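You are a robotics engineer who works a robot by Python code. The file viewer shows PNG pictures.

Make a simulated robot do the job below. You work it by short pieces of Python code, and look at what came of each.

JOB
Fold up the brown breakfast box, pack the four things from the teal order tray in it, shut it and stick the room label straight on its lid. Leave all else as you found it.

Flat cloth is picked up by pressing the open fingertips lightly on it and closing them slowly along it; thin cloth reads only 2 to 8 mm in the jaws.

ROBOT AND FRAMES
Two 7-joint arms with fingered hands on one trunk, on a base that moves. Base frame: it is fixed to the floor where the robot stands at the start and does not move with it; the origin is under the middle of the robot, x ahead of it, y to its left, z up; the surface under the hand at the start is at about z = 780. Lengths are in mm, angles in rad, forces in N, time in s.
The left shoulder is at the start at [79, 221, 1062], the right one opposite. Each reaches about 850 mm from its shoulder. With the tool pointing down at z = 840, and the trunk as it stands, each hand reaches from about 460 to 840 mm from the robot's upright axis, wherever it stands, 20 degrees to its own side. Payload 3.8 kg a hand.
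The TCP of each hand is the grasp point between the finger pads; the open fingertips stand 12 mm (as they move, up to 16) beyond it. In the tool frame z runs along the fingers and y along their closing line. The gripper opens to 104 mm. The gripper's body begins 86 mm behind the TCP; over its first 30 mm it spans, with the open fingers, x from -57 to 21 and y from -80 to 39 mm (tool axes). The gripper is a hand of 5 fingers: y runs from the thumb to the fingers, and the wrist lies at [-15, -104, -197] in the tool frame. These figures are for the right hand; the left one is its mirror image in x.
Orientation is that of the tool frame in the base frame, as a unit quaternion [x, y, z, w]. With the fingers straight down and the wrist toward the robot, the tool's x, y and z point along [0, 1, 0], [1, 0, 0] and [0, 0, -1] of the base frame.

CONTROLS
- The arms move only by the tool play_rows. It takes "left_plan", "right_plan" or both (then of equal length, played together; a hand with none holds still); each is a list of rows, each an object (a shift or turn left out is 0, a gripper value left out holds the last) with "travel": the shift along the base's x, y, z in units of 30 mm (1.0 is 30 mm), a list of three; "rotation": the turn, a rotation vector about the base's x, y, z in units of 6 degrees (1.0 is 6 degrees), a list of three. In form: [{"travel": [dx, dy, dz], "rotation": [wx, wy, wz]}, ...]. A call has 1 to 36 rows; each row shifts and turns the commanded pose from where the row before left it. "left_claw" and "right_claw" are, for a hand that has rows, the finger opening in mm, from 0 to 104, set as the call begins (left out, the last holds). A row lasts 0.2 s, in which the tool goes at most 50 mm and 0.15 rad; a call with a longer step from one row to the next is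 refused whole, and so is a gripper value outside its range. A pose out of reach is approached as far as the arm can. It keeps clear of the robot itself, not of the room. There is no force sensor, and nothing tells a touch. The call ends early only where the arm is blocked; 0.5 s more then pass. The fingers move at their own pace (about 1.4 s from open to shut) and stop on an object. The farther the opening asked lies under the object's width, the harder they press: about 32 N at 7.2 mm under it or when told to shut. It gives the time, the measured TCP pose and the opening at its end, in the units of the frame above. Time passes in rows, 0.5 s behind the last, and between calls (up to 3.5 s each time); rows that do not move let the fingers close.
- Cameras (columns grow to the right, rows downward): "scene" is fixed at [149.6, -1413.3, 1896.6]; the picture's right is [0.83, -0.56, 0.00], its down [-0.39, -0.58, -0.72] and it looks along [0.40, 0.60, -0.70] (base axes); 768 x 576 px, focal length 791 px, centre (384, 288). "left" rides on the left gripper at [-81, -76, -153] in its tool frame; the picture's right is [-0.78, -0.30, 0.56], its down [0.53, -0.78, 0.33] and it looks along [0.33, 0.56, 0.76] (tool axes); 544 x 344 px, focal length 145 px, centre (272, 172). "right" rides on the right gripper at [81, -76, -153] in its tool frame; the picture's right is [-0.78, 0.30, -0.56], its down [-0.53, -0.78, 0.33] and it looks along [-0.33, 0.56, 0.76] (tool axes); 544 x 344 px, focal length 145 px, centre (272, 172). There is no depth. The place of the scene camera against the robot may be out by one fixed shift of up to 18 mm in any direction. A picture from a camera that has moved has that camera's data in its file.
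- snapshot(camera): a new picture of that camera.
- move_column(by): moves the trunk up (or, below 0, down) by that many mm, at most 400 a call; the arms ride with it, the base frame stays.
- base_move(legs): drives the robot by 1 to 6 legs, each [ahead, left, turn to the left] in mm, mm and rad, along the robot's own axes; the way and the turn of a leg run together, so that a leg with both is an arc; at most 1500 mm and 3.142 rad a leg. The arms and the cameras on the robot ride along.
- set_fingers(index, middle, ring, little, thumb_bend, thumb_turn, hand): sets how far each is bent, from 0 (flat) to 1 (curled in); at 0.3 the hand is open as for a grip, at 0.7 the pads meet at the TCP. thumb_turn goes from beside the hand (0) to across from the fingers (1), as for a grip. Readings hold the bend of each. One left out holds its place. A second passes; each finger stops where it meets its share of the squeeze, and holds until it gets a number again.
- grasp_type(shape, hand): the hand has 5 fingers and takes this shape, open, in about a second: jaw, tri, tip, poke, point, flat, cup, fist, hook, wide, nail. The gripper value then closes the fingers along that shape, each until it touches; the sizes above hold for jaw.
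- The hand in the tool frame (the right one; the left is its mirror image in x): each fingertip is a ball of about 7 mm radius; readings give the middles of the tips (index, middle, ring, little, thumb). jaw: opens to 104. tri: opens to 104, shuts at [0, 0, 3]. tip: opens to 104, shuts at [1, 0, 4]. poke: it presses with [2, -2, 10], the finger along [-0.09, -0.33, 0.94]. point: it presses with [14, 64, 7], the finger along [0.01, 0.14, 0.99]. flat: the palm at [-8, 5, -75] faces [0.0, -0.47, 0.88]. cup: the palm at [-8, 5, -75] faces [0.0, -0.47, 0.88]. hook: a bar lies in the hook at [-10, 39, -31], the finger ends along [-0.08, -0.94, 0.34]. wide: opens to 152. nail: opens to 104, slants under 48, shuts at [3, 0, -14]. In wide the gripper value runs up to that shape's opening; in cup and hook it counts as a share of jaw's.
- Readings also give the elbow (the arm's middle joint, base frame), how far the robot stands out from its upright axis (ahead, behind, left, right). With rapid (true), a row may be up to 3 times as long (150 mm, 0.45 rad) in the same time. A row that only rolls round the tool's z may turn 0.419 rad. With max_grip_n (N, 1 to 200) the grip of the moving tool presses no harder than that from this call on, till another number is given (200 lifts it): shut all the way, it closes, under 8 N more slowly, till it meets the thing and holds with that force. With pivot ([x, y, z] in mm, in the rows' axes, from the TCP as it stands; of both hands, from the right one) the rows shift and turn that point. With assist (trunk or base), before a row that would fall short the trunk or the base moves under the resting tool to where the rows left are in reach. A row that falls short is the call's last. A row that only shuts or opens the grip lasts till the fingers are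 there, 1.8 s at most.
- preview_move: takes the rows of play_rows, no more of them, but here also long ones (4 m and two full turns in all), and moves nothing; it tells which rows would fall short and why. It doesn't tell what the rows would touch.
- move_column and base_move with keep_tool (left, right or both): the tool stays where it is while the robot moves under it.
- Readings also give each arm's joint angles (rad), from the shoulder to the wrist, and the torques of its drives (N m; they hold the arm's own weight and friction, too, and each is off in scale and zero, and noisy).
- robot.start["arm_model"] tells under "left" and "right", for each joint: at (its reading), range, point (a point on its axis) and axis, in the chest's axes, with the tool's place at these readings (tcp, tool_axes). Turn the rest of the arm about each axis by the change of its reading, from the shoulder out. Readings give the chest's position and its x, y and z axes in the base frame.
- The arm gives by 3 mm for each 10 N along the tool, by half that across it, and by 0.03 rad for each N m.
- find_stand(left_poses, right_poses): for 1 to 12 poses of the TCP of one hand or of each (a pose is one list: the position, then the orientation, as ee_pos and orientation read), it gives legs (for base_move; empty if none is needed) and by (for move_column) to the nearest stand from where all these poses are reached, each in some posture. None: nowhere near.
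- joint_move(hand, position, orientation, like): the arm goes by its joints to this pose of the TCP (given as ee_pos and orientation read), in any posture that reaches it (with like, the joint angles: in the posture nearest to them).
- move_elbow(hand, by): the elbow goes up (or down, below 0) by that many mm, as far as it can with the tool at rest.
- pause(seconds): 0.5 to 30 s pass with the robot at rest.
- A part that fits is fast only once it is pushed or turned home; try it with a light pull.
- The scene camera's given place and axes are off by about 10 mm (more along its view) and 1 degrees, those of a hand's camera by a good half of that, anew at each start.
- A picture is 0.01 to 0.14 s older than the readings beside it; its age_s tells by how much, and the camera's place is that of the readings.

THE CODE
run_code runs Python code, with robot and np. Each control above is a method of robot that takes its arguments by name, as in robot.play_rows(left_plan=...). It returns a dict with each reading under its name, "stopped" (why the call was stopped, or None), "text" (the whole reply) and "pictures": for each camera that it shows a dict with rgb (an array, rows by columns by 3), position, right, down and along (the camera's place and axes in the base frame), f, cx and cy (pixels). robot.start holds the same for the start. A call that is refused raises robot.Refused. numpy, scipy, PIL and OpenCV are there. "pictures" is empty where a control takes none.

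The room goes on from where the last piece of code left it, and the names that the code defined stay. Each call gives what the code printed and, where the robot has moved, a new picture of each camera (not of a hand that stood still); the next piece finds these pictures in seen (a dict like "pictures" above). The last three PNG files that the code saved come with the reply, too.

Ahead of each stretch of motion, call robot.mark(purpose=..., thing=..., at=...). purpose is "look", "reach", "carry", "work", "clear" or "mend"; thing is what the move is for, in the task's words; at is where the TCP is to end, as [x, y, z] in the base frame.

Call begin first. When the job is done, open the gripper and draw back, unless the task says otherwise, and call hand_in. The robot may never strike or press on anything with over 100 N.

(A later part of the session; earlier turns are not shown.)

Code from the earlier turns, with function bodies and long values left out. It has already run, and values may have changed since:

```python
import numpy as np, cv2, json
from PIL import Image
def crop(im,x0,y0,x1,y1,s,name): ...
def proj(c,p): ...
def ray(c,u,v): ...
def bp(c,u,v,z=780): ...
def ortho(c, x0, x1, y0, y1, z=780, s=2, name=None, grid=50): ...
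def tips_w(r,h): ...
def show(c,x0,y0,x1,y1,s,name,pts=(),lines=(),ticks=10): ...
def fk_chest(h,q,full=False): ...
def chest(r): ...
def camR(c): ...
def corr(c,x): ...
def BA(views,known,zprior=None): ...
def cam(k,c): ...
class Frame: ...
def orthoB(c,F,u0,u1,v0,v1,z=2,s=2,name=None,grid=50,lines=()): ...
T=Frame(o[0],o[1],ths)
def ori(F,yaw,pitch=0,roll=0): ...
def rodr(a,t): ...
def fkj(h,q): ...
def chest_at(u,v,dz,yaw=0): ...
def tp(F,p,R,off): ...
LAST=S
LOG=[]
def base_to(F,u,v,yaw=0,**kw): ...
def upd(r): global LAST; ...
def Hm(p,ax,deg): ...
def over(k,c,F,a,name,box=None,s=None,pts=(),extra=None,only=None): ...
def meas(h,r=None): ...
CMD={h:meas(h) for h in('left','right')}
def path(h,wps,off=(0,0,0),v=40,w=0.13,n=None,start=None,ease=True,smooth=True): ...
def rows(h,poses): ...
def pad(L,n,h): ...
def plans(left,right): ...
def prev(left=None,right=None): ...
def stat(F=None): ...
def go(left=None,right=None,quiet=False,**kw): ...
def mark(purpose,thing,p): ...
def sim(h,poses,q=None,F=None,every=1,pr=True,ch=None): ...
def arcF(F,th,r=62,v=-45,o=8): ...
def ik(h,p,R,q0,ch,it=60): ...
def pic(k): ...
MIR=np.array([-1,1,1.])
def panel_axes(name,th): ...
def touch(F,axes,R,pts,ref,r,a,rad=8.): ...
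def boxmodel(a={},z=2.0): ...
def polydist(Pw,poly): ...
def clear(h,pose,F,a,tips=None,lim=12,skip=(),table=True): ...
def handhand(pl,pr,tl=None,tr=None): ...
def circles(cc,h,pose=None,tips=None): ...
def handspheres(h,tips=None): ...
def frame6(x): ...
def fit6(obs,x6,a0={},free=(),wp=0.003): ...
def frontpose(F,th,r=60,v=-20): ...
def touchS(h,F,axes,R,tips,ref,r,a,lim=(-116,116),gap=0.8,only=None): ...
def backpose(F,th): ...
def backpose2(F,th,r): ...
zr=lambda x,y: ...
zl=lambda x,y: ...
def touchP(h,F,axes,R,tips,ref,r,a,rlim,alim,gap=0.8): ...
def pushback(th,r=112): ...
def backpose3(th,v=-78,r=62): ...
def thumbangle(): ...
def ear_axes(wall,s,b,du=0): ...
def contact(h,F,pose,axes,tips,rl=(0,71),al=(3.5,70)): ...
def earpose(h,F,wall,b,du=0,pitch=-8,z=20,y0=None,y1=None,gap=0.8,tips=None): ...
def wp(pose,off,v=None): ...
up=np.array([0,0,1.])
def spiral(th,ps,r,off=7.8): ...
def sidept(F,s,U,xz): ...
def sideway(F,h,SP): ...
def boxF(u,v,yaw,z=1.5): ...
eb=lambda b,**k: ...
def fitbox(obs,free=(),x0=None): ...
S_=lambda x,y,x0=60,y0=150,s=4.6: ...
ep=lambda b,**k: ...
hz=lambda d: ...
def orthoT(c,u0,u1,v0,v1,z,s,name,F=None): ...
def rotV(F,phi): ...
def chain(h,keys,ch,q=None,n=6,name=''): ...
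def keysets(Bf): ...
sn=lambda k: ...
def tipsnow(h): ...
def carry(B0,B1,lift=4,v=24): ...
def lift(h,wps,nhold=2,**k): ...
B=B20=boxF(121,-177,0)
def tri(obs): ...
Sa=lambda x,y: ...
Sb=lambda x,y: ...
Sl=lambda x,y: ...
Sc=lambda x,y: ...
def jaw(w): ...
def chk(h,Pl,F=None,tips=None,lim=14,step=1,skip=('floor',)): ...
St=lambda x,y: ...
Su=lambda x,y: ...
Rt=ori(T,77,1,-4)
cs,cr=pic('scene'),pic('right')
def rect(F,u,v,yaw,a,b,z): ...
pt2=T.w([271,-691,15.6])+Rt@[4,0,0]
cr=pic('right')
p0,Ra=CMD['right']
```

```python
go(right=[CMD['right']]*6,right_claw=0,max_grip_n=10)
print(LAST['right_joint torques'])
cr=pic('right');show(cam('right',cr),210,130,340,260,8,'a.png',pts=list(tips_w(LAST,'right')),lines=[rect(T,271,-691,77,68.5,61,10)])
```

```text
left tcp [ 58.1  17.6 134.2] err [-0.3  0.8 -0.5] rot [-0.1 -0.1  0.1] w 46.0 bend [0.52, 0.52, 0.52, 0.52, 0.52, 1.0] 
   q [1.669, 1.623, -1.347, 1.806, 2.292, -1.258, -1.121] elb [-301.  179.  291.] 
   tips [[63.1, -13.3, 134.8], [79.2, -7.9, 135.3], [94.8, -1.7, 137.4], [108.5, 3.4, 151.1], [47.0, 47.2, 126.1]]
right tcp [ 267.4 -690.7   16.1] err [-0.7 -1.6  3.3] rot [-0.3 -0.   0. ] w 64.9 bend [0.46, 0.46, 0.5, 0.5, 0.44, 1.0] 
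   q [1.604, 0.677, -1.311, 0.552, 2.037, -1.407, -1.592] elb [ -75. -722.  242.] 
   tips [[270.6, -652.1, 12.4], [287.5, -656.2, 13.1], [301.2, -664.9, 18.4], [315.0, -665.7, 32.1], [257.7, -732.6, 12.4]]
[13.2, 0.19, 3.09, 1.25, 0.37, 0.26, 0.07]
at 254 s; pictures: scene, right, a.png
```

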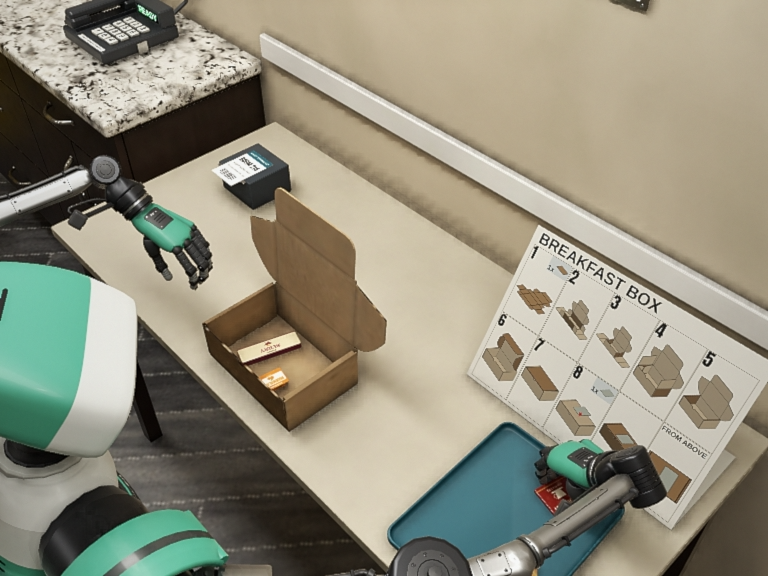

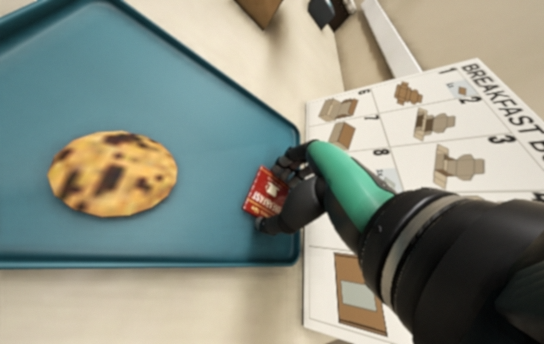

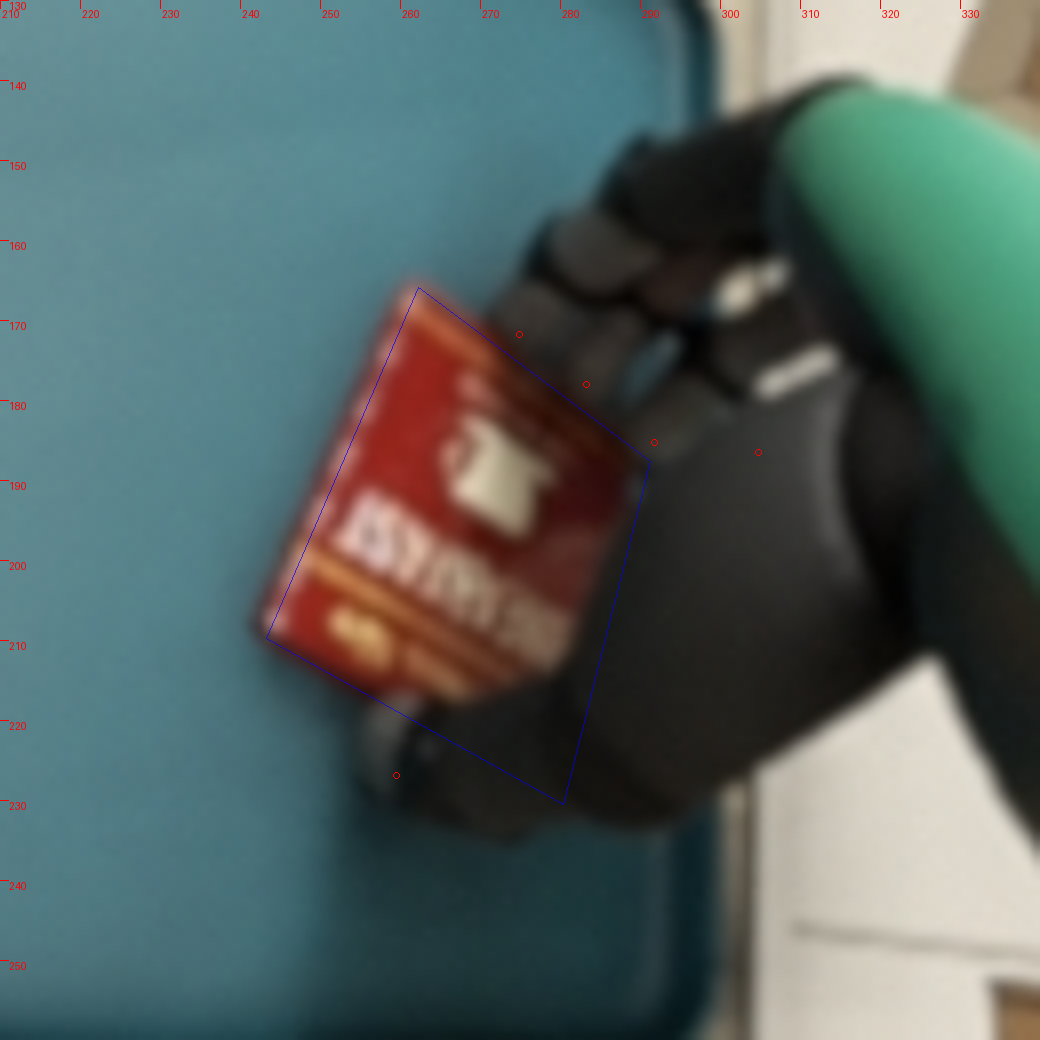

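```python
Rp=ori(B,77,1,-4);pp=B.w([23,-46,12.0])+Rp@[4,2,0]
p0,Ra=CMD['right']
mark('carry','tea sachet into the box',pp)
go(right=[(p0+up*z,Ra) for z in(3,8,15,23,31)],quiet=True)
print(T.l(meas('right')[0]).round(1),LAST['right_gripper_width'],LAST['right_bend'])
cr=pic('right');show(cam('right',cr),210,130,340,260,8,'a.png',pts=list(tips_w(LAST,'right')))
```

```text
[ 268.2 -689.2   43.1] 31.3 [0.59, 0.58, 0.57, 0.61, 0.58, 1.0]
at 256 s; pictures: scene, right, a.png
```

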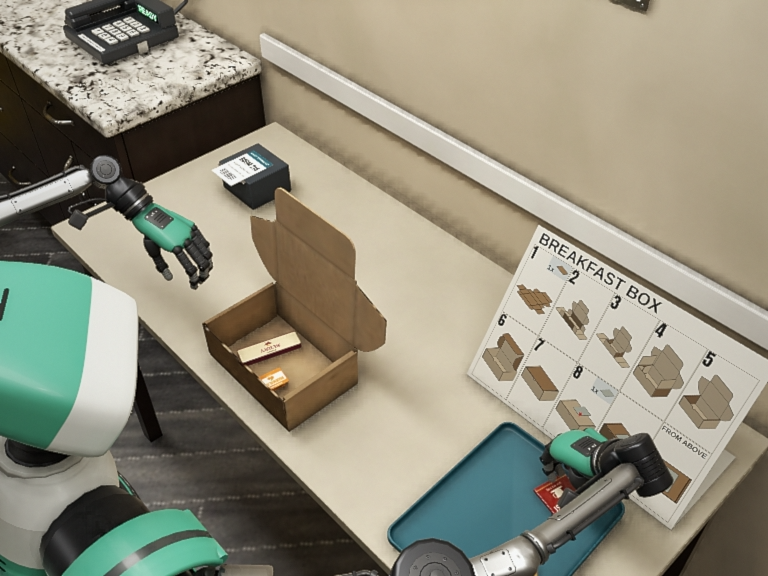

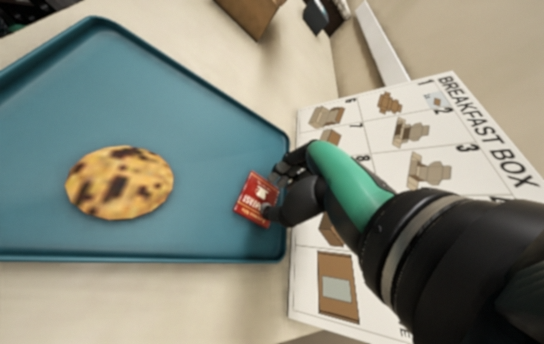

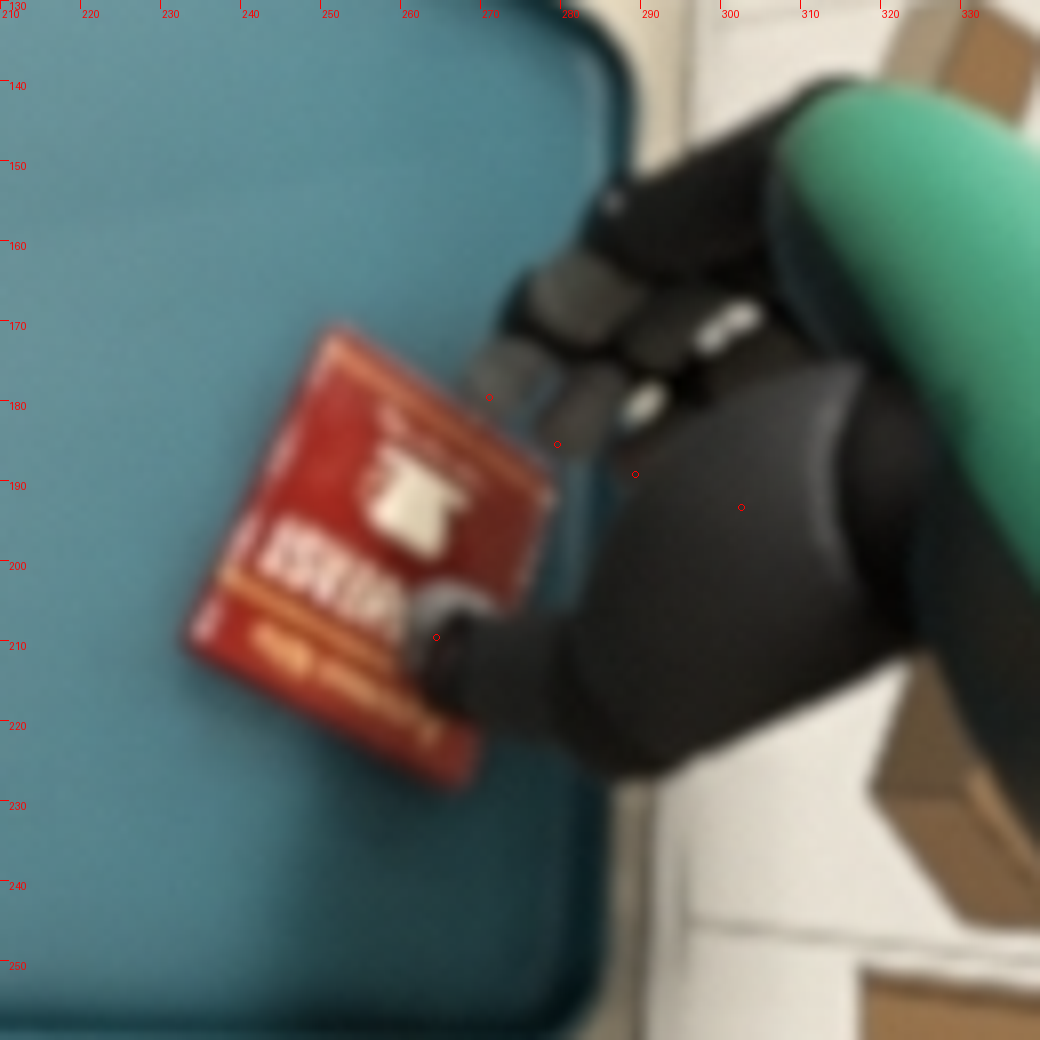

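```python
mark('mend','tea sachet, grip anew with the nails',pt2)
upd(robot.grasp_type(shape='nail',hand='right'));print(LAST['right_gripper_width'],LAST['right_fingertips'],LAST['right_bend'])
go(right=[CMD['right']],right_claw=75,quiet=True);print(LAST['right_gripper_width'],LAST['right_fingertips'],LAST['right_bend'])
cr=pic('right');cs=pic('scene');cl=sn('left')
show(cam('right',cr),210,120,350,260,7,'a.png',pts=list(tips_w(LAST,'right')),lines=[rect(T,271,-691,77,68.5,61,10)])
show(cam('scene',cs),510,420,630,530,9,'b.png',pts=list(tips_w(LAST,'right')))
show(cam('left',cl),225,50,305,130,12,'c.png',pts=list(tips_w(LAST,'right')))
```

```text
92.7 [[0.5, 57.9, 1.8], [-8.9, -2.1, -43.0], [-25.4, -6.8, -51.0], [-36.4, -9.3, -58.5], [0.1, -59.5, 2.4]] [0.32, 0.91, 0.93, 0.94, 0.33, 0.97]
74.2 [[-0.2, 41.8, 4.0], [-9.3, -4.6, -47.6], [-25.1, -7.0, -56.0], [-36.6, -7.8, -61.5], [0.5, -43.9, 3.1]] [0.43, 0.93, 0.95, 0.96, 0.41, 0.99]
at 258 s; pictures: scene, right, a.png, b.png, c.png
```

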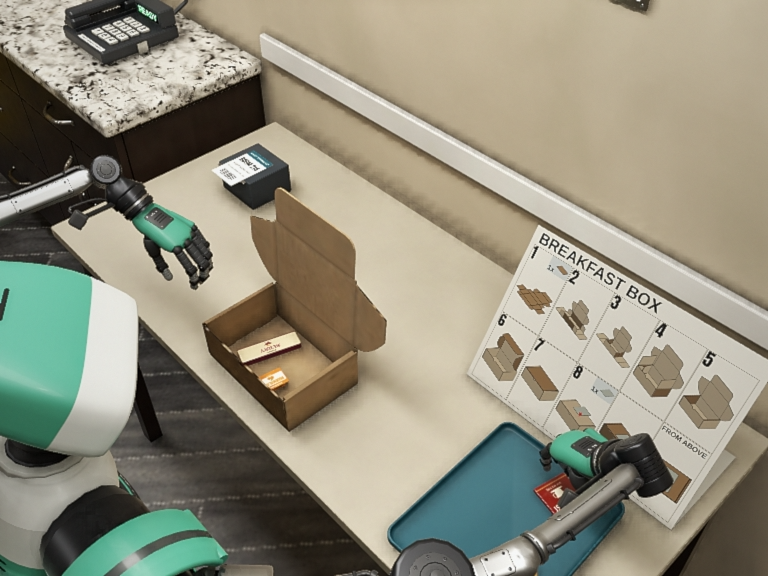

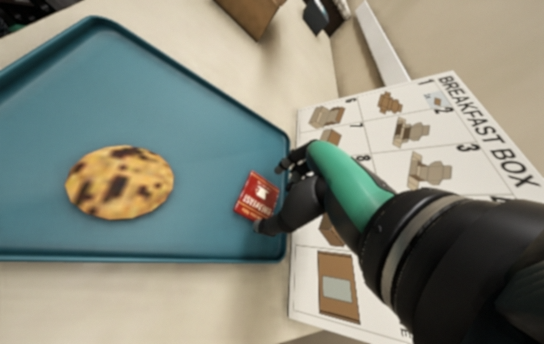

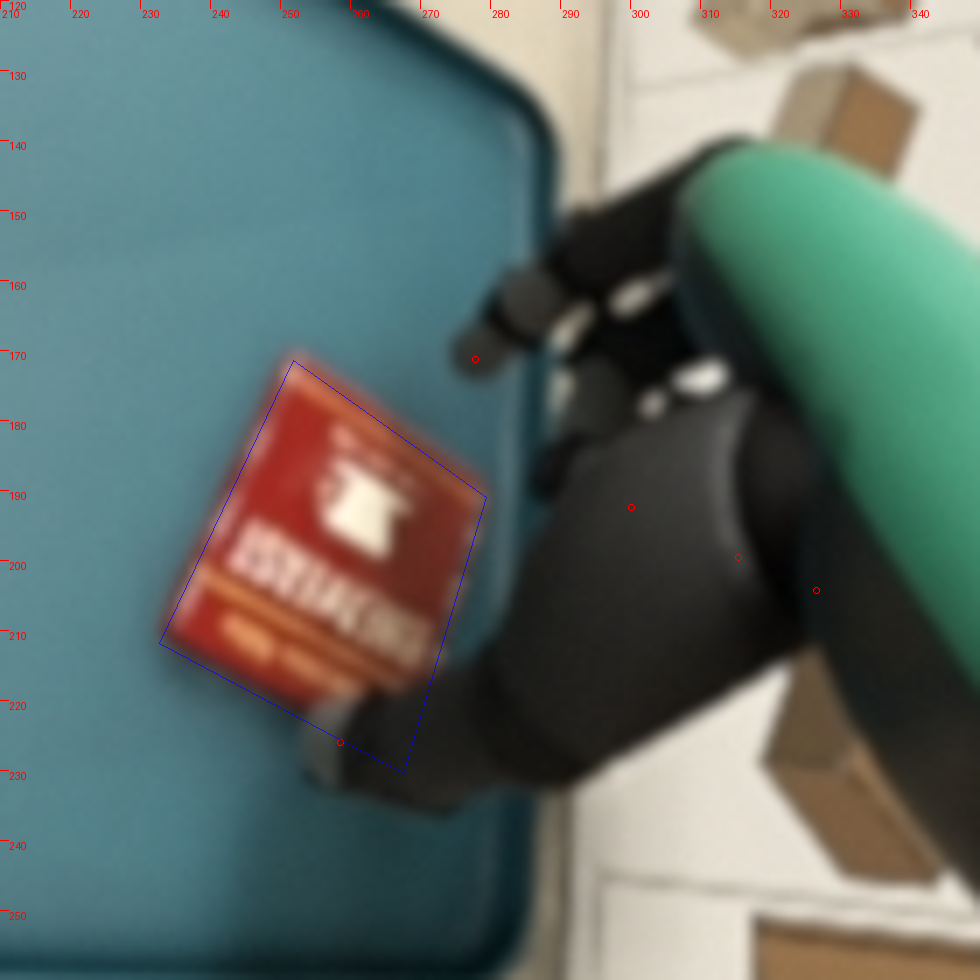

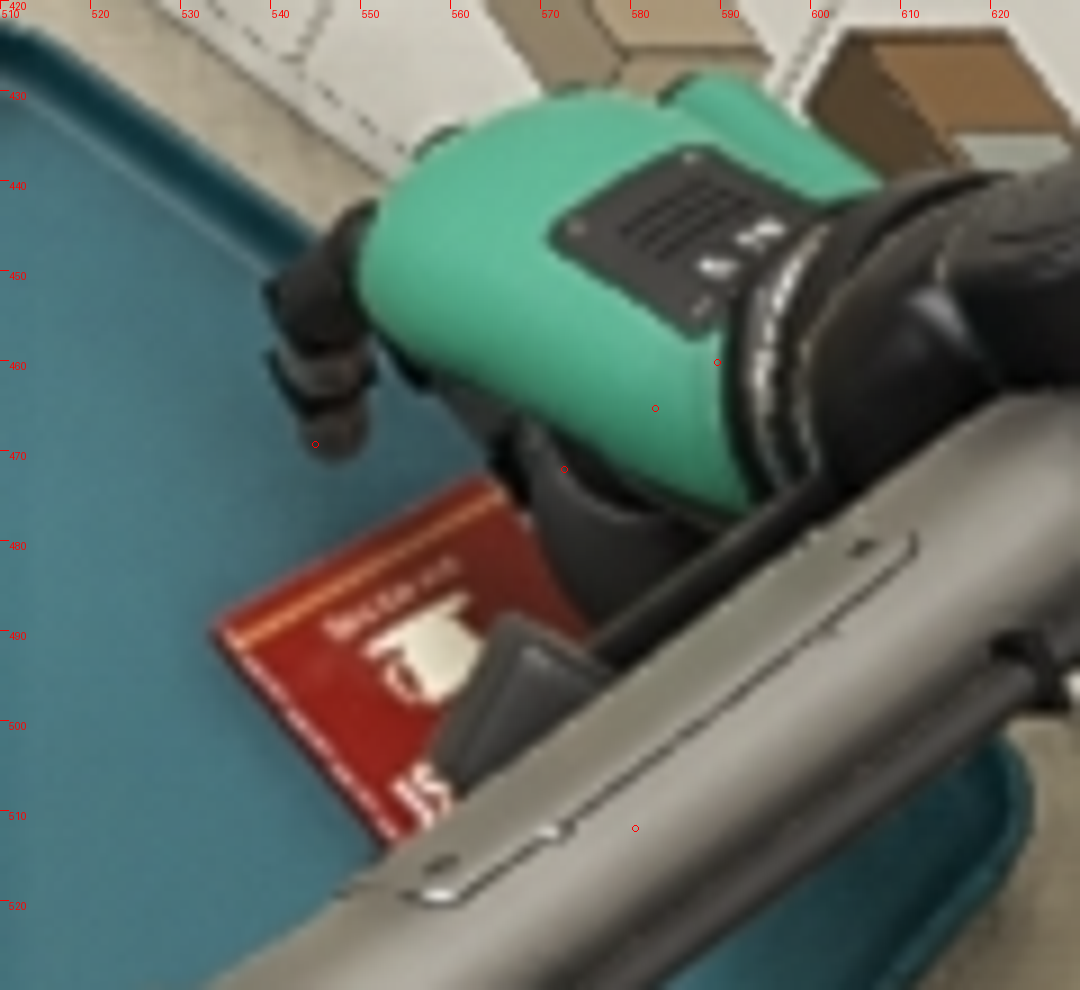

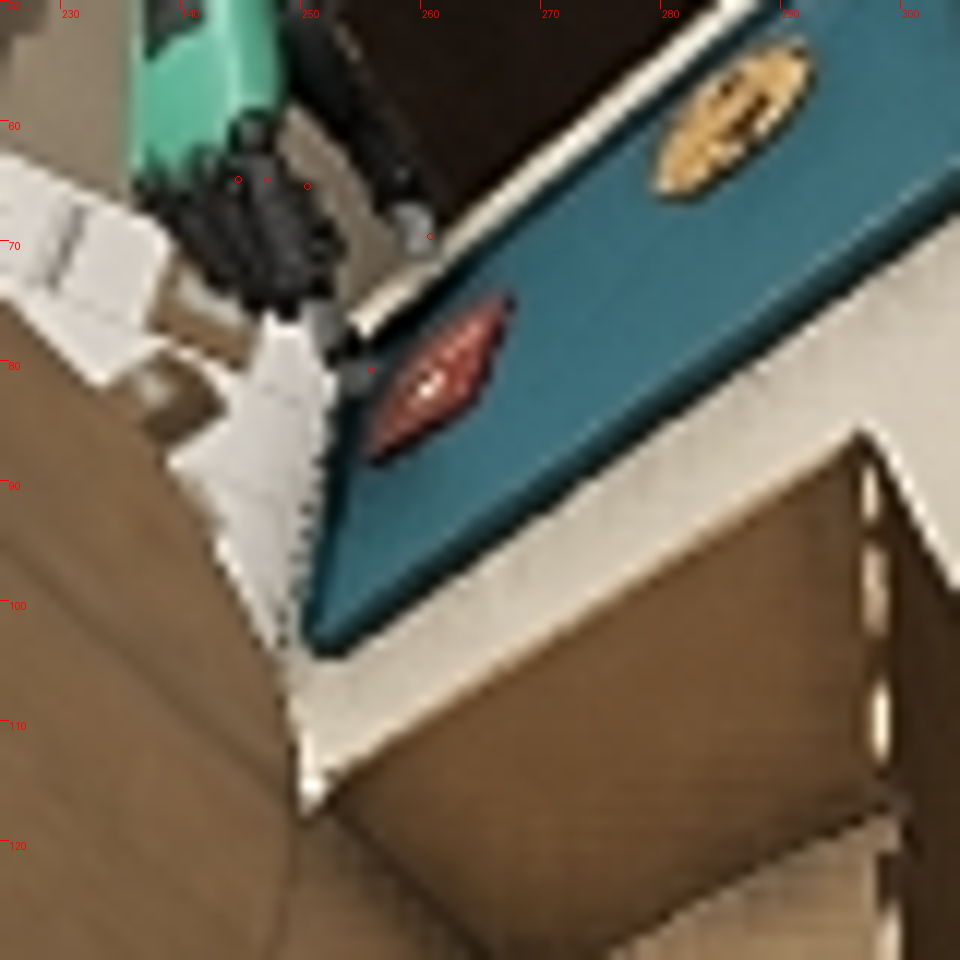

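```python
NP={}
NP[75]=(LAST['right_fingertips'],LAST['right_bend'],pic('right'),pic('scene'))
for w in(61,46):
    go(right=[CMD['right']],right_claw=w,quiet=True);print(w,LAST['right_gripper_width'],LAST['right_fingertips'],LAST['right_bend'])
    NP[w]=(LAST['right_fingertips'],LAST['right_bend'],pic('right'),pic('scene'))
p_,R_=meas('right')
ims=[]
for w in(75,61,46):
    show(cam('right',NP[w][2]),235,135,325,245,6,'t.png',pts=[p_+R_@np.array(t) for t in np.array(NP[w][0])[[0,4]]]);ims.append(Image.open('t.png').copy())
I=Image.new('RGB',(sum(i.size[0] for i in ims),ims[0].size[1]));x=0
for i in ims: I.paste(i,(x,0));x+=i.size[0]
I.save('a.png')
th={}
for r in LOG:
    for h in('left','right'):
        if h+'_bend' in r:
            b=r[h+'_bend'];th[(round(b[4],1),round(b[5],1),r[h+'_shape'])]=(b[4:],(np.array(r[h+'_fingertips'][4])*(MIR if h=='left' else 1)).tolist())
for k in sorted(th): print(k,th[k])
```

```text
61 61.0 [[-0.2, 37.3, -4.2], [-9.5, -3.9, -47.7], [-25.1, -7.0, -56.0], [-36.6, -7.8, -61.5], [-1.2, -38.8, -4.6]] [0.5, 0.93, 0.95, 0.96, 0.38, 1.0]
46 41.4 [[1.8, 25.5, -14.2], [-8.4, -2.3, -49.6], [-23.5, -7.2, -56.5], [-36.2, -7.9, -64.5], [0.9, -26.8, -14.6]] [0.66, 0.94, 0.96, 0.98, 0.41, 1.0]
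(0.1, 0.9, 'jaw') ([0.11, 0.9], [7.3, -54.2, 3.7])
(0.3, 0.0, 'flat') ([0.32, 0.0], [42.6, 56.0, -47.1])
(0.3, 0.1, 'fingers') ([0.33, 0.08], [42.6, 56.0, -47.1])
(0.3, 0.1, 'flat') ([0.33, 0.1], [46.7, 53.4, -44.8])
(0.3, 0.6, 'fingers') ([0.32, 0.63], [58.5, -53.1, -10.9])
(0.3, 1.0, 'fingers') ([0.33, 1.0], [3.3, -19.5, 5.8])
(0.3, 1.0, 'jaw') ([0.32, 1.0], [-1.3, -3.8, 3.7])
(0.3, 1.0, 'nail') ([0.33, 0.97], [0.1, -59.5, 2.4])
(0.4, 1.0, 'jaw') ([0.44, 1.0], [0.3, -43.1, 3.1])
(0.4, 1.0, 'nail') ([0.41, 1.0], [0.9, -26.8, -14.6])
(0.5, 1.0, 'jaw') ([0.52, 1.0], [0.3, -32.4, 3.5])
(0.6, 1.0, 'fingers') ([0.62, 1.0], [3.4, -8.1, 1.5])
(0.6, 1.0, 'jaw') ([0.58, 1.0], [0.4, -22.9, 2.6])
(0.7, 0.0, 'flat') ([0.71, 0.0], [35.5, 57.5, -48.0])
(0.7, 1.0, 'fingers') ([0.69, 1.0], [2.2, -7.8, 2.1])
(0.7, 1.0, 'jaw') ([0.65, 1.0], [2.0, -11.4, 2.0])
(0.8, 0.1, 'fingers') ([0.79, 0.15], [73.5, 6.1, -29.4])
(0.8, 0.3, 'fingers') ([0.76, 0.3], [68.1, -7.8, -16.5])
(0.8, 1.0, 'fingers') ([0.8, 1.0], [4.6, -19.1, 6.1])
at 260 s; pictures: scene, right, t.png, a.png
```

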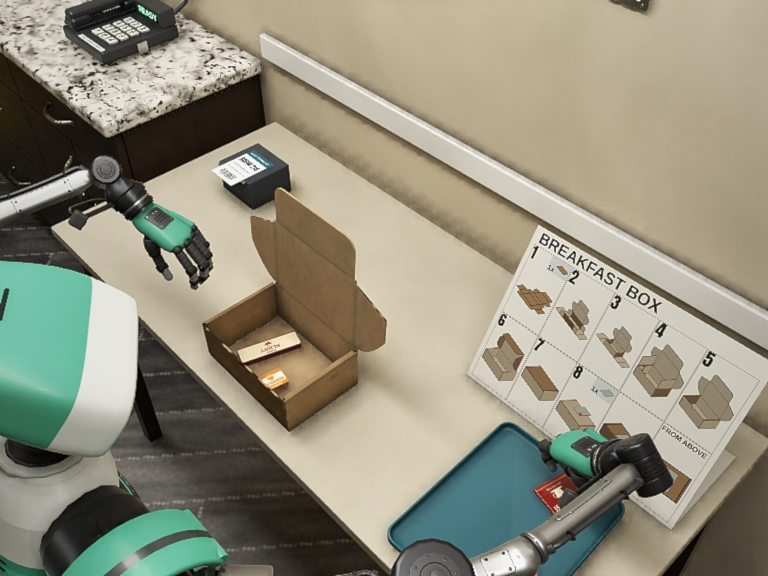

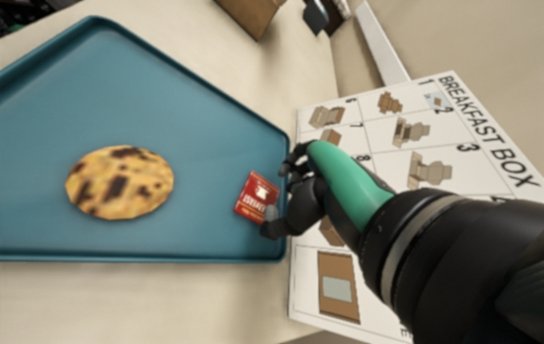

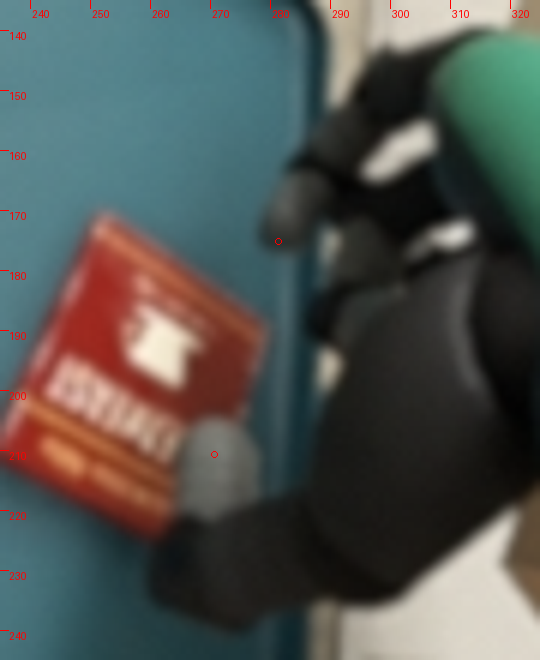

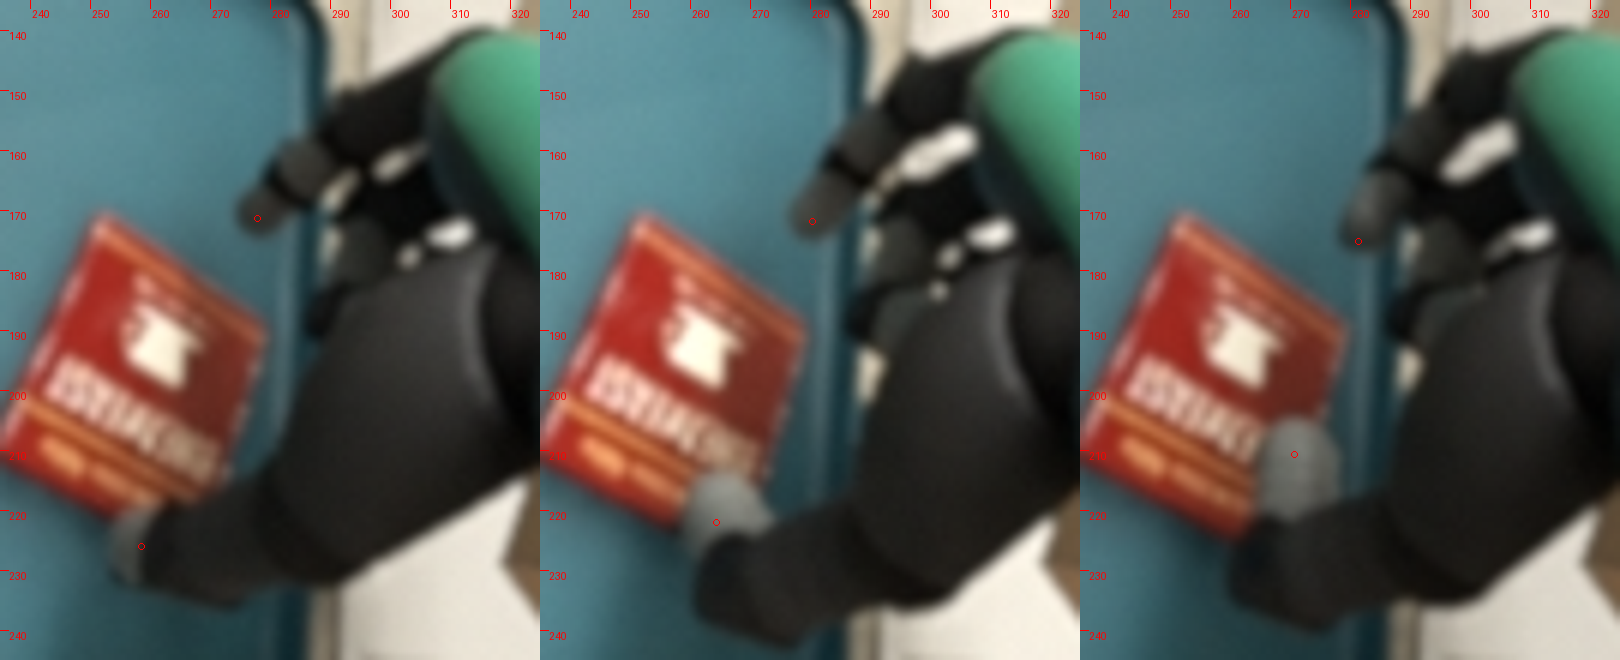

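```python
upd(robot.set_fingers(index=0.29,hand='right'));print(LAST['right_gripper_width'],LAST['right_fingertips'],LAST['right_bend'],LAST['right_shape'])
p_,R_=meas('right');print(((tipsnow('right')-CMD['right'][0])@CMD['right'][1]).round(1))
cr=sn('right');show(cam('right',cr),210,120,350,260,7,'a.png',pts=list(tips_w(LAST,'right')),lines=[rect(T,271,-691,77,68.5,61,10)])
```

```text
35.6 [[6.1, 19.3, -10.2], [-8.6, -2.4, -47.1], [-25.5, -6.7, -55.5], [-36.4, -7.8, -61.7], [0.7, -31.4, -13.6]] [0.71, 0.93, 0.95, 0.96, 0.39, 1.0] fingers
[[  6.6  18.9  -9.3]
 [ -8.6  -3.6 -45.8]
 [-24.5  -7.4 -53.7]
 [-36.2  -8.4 -61. ]
 [  0.9 -30.7 -12.8]]
at 261 s; pictures: scene, right, a.png
```

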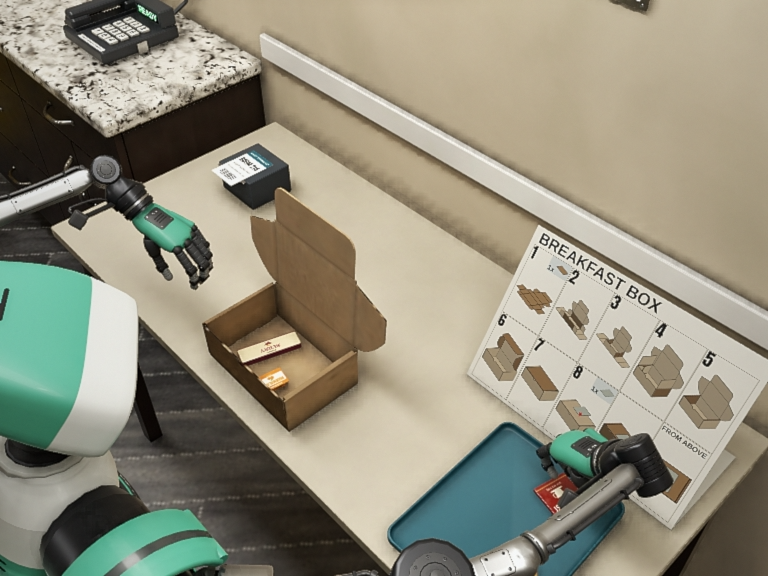

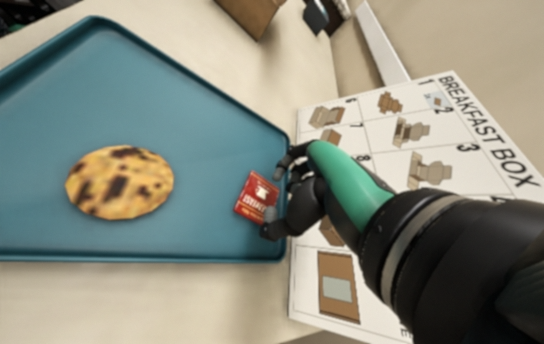

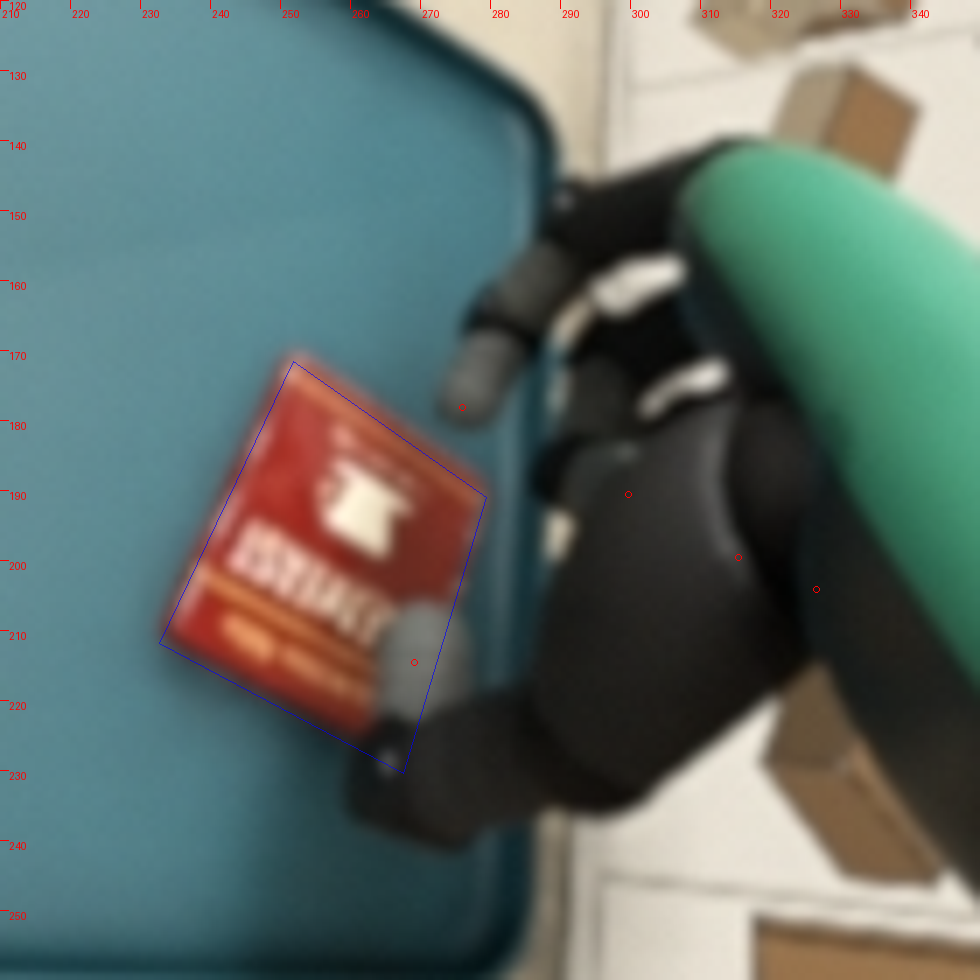

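```python
off=np.array([3.3,13.5,-5.3])
for roll in(-4,-7,-10,-13):
    Rt=ori(T,73.5,9.5,roll);Pr=path('right',[(T.w([270,-691,32]),Rt),(T.w([270,-691,8]),Rt)],off=off,v=10,w=0.05)
    print(roll,robot.preview_move(**plans(None,Pr))['text'][:100].replace('\n',' '))
```

```text
-4 every row is in reach right fingertips at the last pose, as now bent (base frame): [[734.0, -1028.0,
-7 every row is in reach right fingertips at the last pose, as now bent (base frame): [[733.0, -1028.0,
-10 every row is in reach right fingertips at the last pose, as now bent (base frame): [[733.0, -1028.0,
-13 every row is in reach right fingertips at the last pose, as now bent (base frame): [[733.0, -1028.0,
at 261 s; pictures: scene
```

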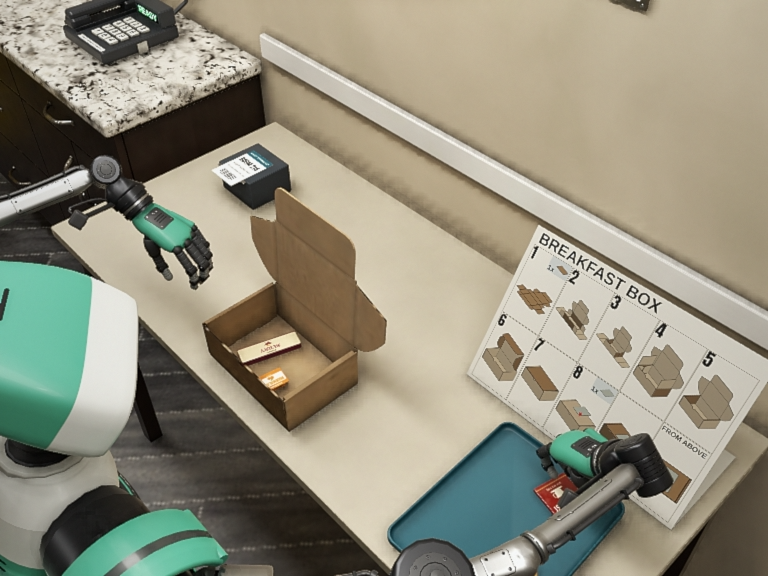

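```python
Rt=ori(T,74,9.5,-7)
go(right=pad(path('right',[(T.w([270,-691,30]),Rt)],off=off,v=8,w=0.04),7,'right'))
print(LAST['right_fingertips'])
cr=pic('right');show(cam('right',cr),210,120,350,260,7,'a.png',pts=list(tips_w(LAST,'right')),lines=[rect(T,271,-691,77,68.5,61,10)])
```

```text
left tcp [ 57.7  16.9 134.6] err [-0.7  0.1 -0.1] rot [ 0.  -0.1  0.1] w 46.0 bend [0.52, 0.52, 0.52, 0.52, 0.52, 1.0] 
   q [1.667, 1.621, -1.349, 1.806, 2.292, -1.257, -1.122] elb [-299.  176.  287.] 
   tips [[62.7, -13.9, 135.1], [78.7, -8.6, 135.7], [94.4, -2.4, 137.8], [108.1, 2.7, 151.5], [46.6, 46.5, 126.6]]
right tcp [ 271.4 -705.2   21.6] err [ 1.1 -1.1 -1.4] rot [-0.4 -0.1  0.1] w 40.9 bend [0.62, 0.93, 0.95, 0.96, 0.39, 1.0] 
   q [1.552, 0.752, -1.258, 0.569, 2.173, -1.358, -1.66] elb [ -85. -737.  233.] 
   tips [[271.6, -681.4, 27.6], [271.2, -715.5, 68.4], [284.7, -725.5, 78.0], [293.8, -730.4, 85.3], [260.0, -736.4, 29.8]]
[[6.0, 23.6, -3.0], [-8.6, -2.4, -47.1], [-25.5, -6.7, -55.5], [-36.4, -7.8, -61.7], [0.7, -31.4, -13.6]]
at 263 s; pictures: scene, right, a.png
```

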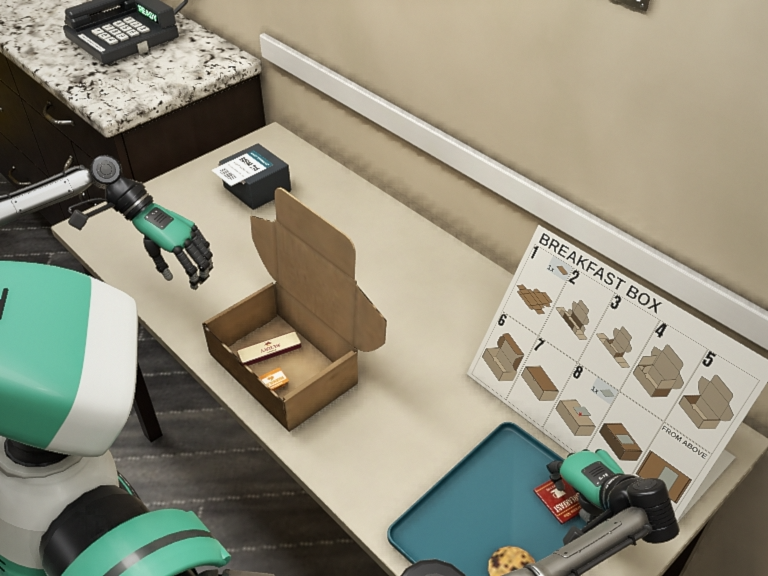

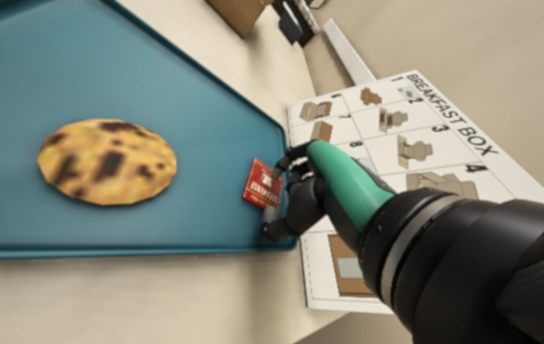

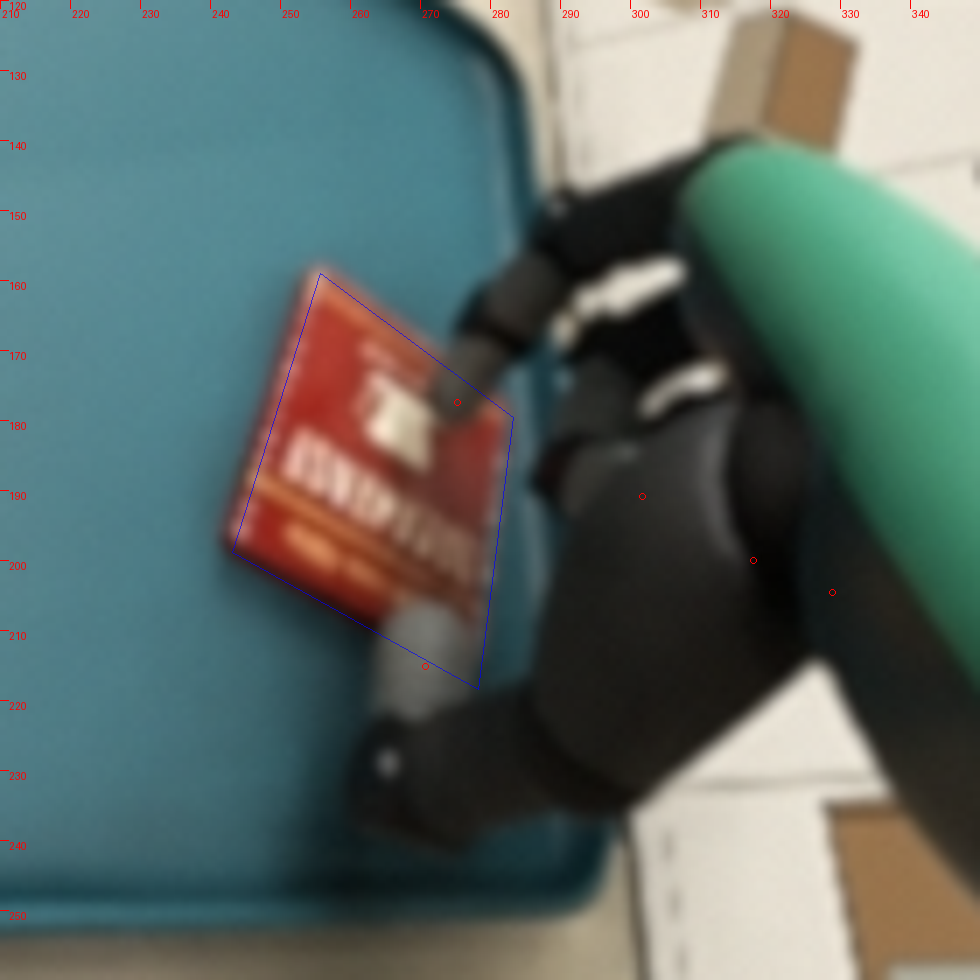

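```python
upd(robot.set_fingers(index=0.29,hand='right'));print(LAST['right_gripper_width'],LAST['right_fingertips'],LAST['right_bend'],LAST['right_shape']);print(LAST['text'][:300])
cr=sn('right');show(cam('right',cr),210,120,350,260,7,'a.png',pts=list(tips_w(LAST,'right')),lines=[rect(T,271,-691,77,68.5,61,10)])
for a,b in zip(LOG[:-1],LOG[1:]):
    for h in('left','right'):
        if h+'_bend' in a and h+'_bend' in b and b[h+'_shape']=='fingers' and np.abs(np.array(a[h+'_bend'])-b[h+'_bend']).max()>0.05: print(h,a['time_s'],b['time_s'],a[h+'_shape'],a[h+'_bend'],b[h+'_bend'])
```

```text
48.8 [[6.1, 30.4, 1.0], [-8.6, -2.4, -47.1], [-25.5, -6.7, -55.5], [-36.4, -7.8, -61.7], [0.7, -31.4, -13.6]] [0.53, 0.93, 0.95, 0.96, 0.39, 1.0] fingers
time_s: 264.4
left_ee_pos: [416.0, -366.6, 914.7]
left_orientation: [0.966, 0.249, 0.017, 0.068]
left_gripper_width: 46.0
left_shape: jaw
left_bend: [0.52, 0.52, 0.52, 0.52, 0.52, 1.0]
left_fingertips: [[-5.8, 30.5, 3.8], [11.1, 31.0, 3.3], [27.9, 30.8, 1.1], [42.5, 32.6, -12.5], [-0.3, -32.4, 3.5]]
right 111.9 113.2 flat [0.0, 0.0, 0.0, 0.0, 0.32, 0.0] [0.0, 0.0, 0.44, 0.49, 0.33, 0.05]
right 113.2 118.7 fingers [0.0, 0.0, 0.44, 0.49, 0.33, 0.05] [0.0, 0.0, 0.95, 0.95, 0.33, 0.08]
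right 129.1 130.4 fingers [0.0, 0.0, 0.95, 0.95, 0.33, 0.08] [0.1, 0.1, 0.74, 0.76, 0.79, 0.15]
right 130.4 131.7 fingers [0.1, 0.1, 0.74, 0.76, 0.79, 0.15] [0.1, 0.1, 0.29, 0.4, 0.79, 0.29]
right 131.7 136.2 fingers [0.1, 0.1, 0.29, 0.4, 0.79, 0.29] [0.1, 0.11, 0.1, 0.09, 0.75, 0.31]
right 137.2 138.5 fingers [0.1, 0.11, 0.1, 0.09, 0.76, 0.3] [0.11, 0.11, 0.1, 0.13, 0.32, 0.63]
right 138.5 139.8 fingers [0.11, 0.11, 0.1, 0.13, 0.32, 0.63] [0.11, 0.11, 0.1, 0.1, 0.33, 1.0]
right 140.7 143.6 jaw [0.29, 0.27, 0.28, 0.28, 0.33, 0.98] [0.31, 0.29, 0.3, 0.31, 0.72, 0.99]
right 143.6 145.7 fingers [0.31, 0.29, 0.3, 0.31, 0.72, 0.99] [0.3, 0.3, 0.3, 0.31, 0.65, 1.0]
right 145.7 147.0 fingers [0.3, 0.3, 0.3, 0.31, 0.65, 1.0] [0.54, 0.43, 0.58, 0.6, 0.62, 1.0]
left 153.6 154.9 jaw [0.3, 0.3, 0.3, 0.3, 0.29, 0.97] [0.12, 0.07, 0.66, 0.63, 0.29, 0.97]
left 154.9 157.6 fingers [0.12, 0.07, 0.66, 0.63, 0.29, 0.97] [0.0, 0.0, 0.91, 0.87, 0.3, 0.97]
left 157.6 164.1 fingers [0.0, 0.0, 0.91, 0.87, 0.3, 0.97] [0.0, 0.0, 0.95, 0.95, 0.3, 0.97]
left 176.9 178.2 fingers [0.0, 0.0, 0.95, 0.95, 0.3, 0.97] [0.09, 0.1, 0.75, 0.76, 0.69, 0.97]
left 178.2 183.1 fingers [0.09, 0.1, 0.75, 0.76, 0.69, 0.97] [0.01, 0.1, 0.1, 0.1, 0.8, 1.0]
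left 183.1 185.1 fingers [0.01, 0.1, 0.1, 0.1, 0.8, 1.0] [0.01, 0.13, 0.1, 0.1, 0.33, 1.0]
left 185.1 186.6 fingers [0.01, 0.13, 0.1, 0.1, 0.33, 1.0] [0.31, 0.3, 0.26, 0.32, 0.7, 0.98]
left 190.5 193.9 fingers [0.33, 0.33, 0.3, 0.31, 0.71, 1.0] [0.54, 0.45, 0.58, 0.56, 0.69, 1.0]
right 261.2 263.1 fingers [0.71, 0.93, 0.95, 0.96, 0.39, 1.0] [0.62, 0.93, 0.95, 0.96, 0.39, 1.0]
right 263.1 264.4 fingers [0.62, 0.93, 0.95, 0.96, 0.39, 1.0] [0.53, 0.93, 0.95, 0.96, 0.39, 1.0]
at 264 s; pictures: scene, right, a.png
```

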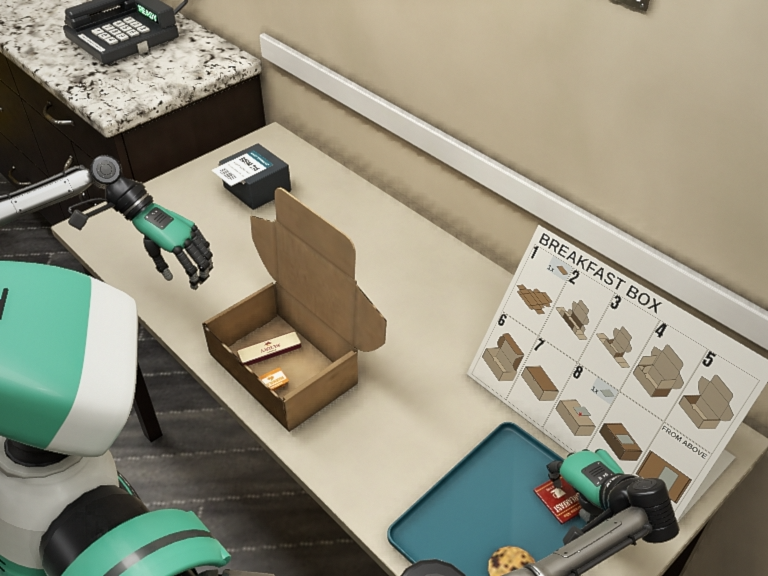

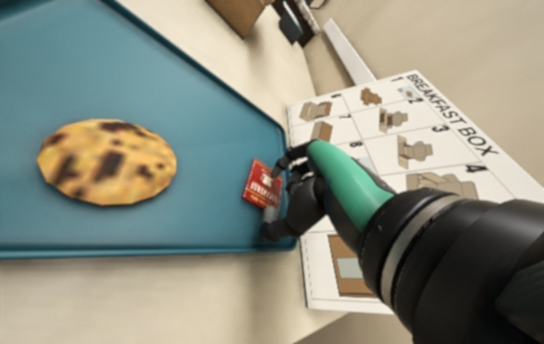

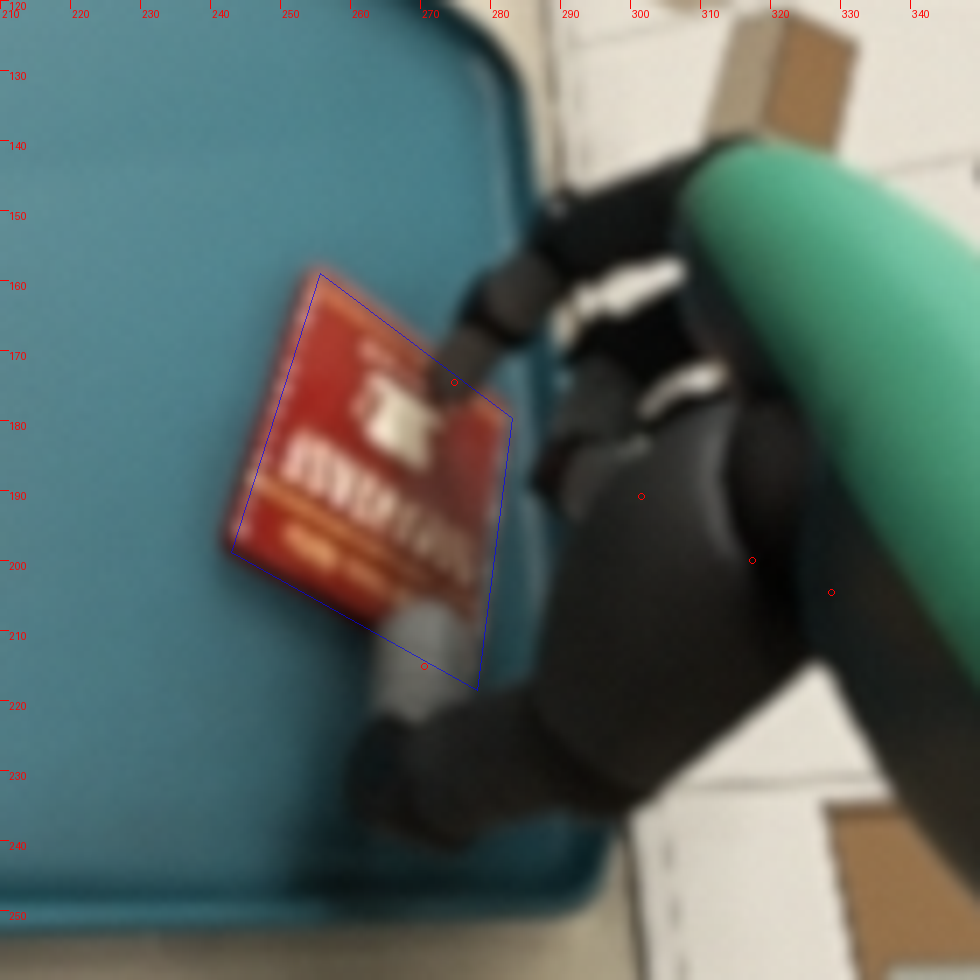

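```python
go(right=[CMD['right']]*4,max_grip_n=200,quiet=True);print(LAST['time_s'],LAST['right_gripper_width'],LAST['right_fingertips'],LAST['right_bend'],LAST['right_shape'])
cr=sn('right');show(cam('right',cr),210,120,350,260,7,'a.png',pts=list(tips_w(LAST,'right')),lines=[rect(T,271,-691,77,68.5,61,10)])
```

```text
265.7 73.7 [[5.9, 55.4, 2.7], [-8.6, -2.4, -47.1], [-25.5, -6.7, -55.5], [-36.4, -7.8, -61.7], [0.7, -31.4, -13.6]] [0.33, 0.93, 0.95, 0.96, 0.39, 1.0] fingers
at 266 s; pictures: scene, right, a.png
```

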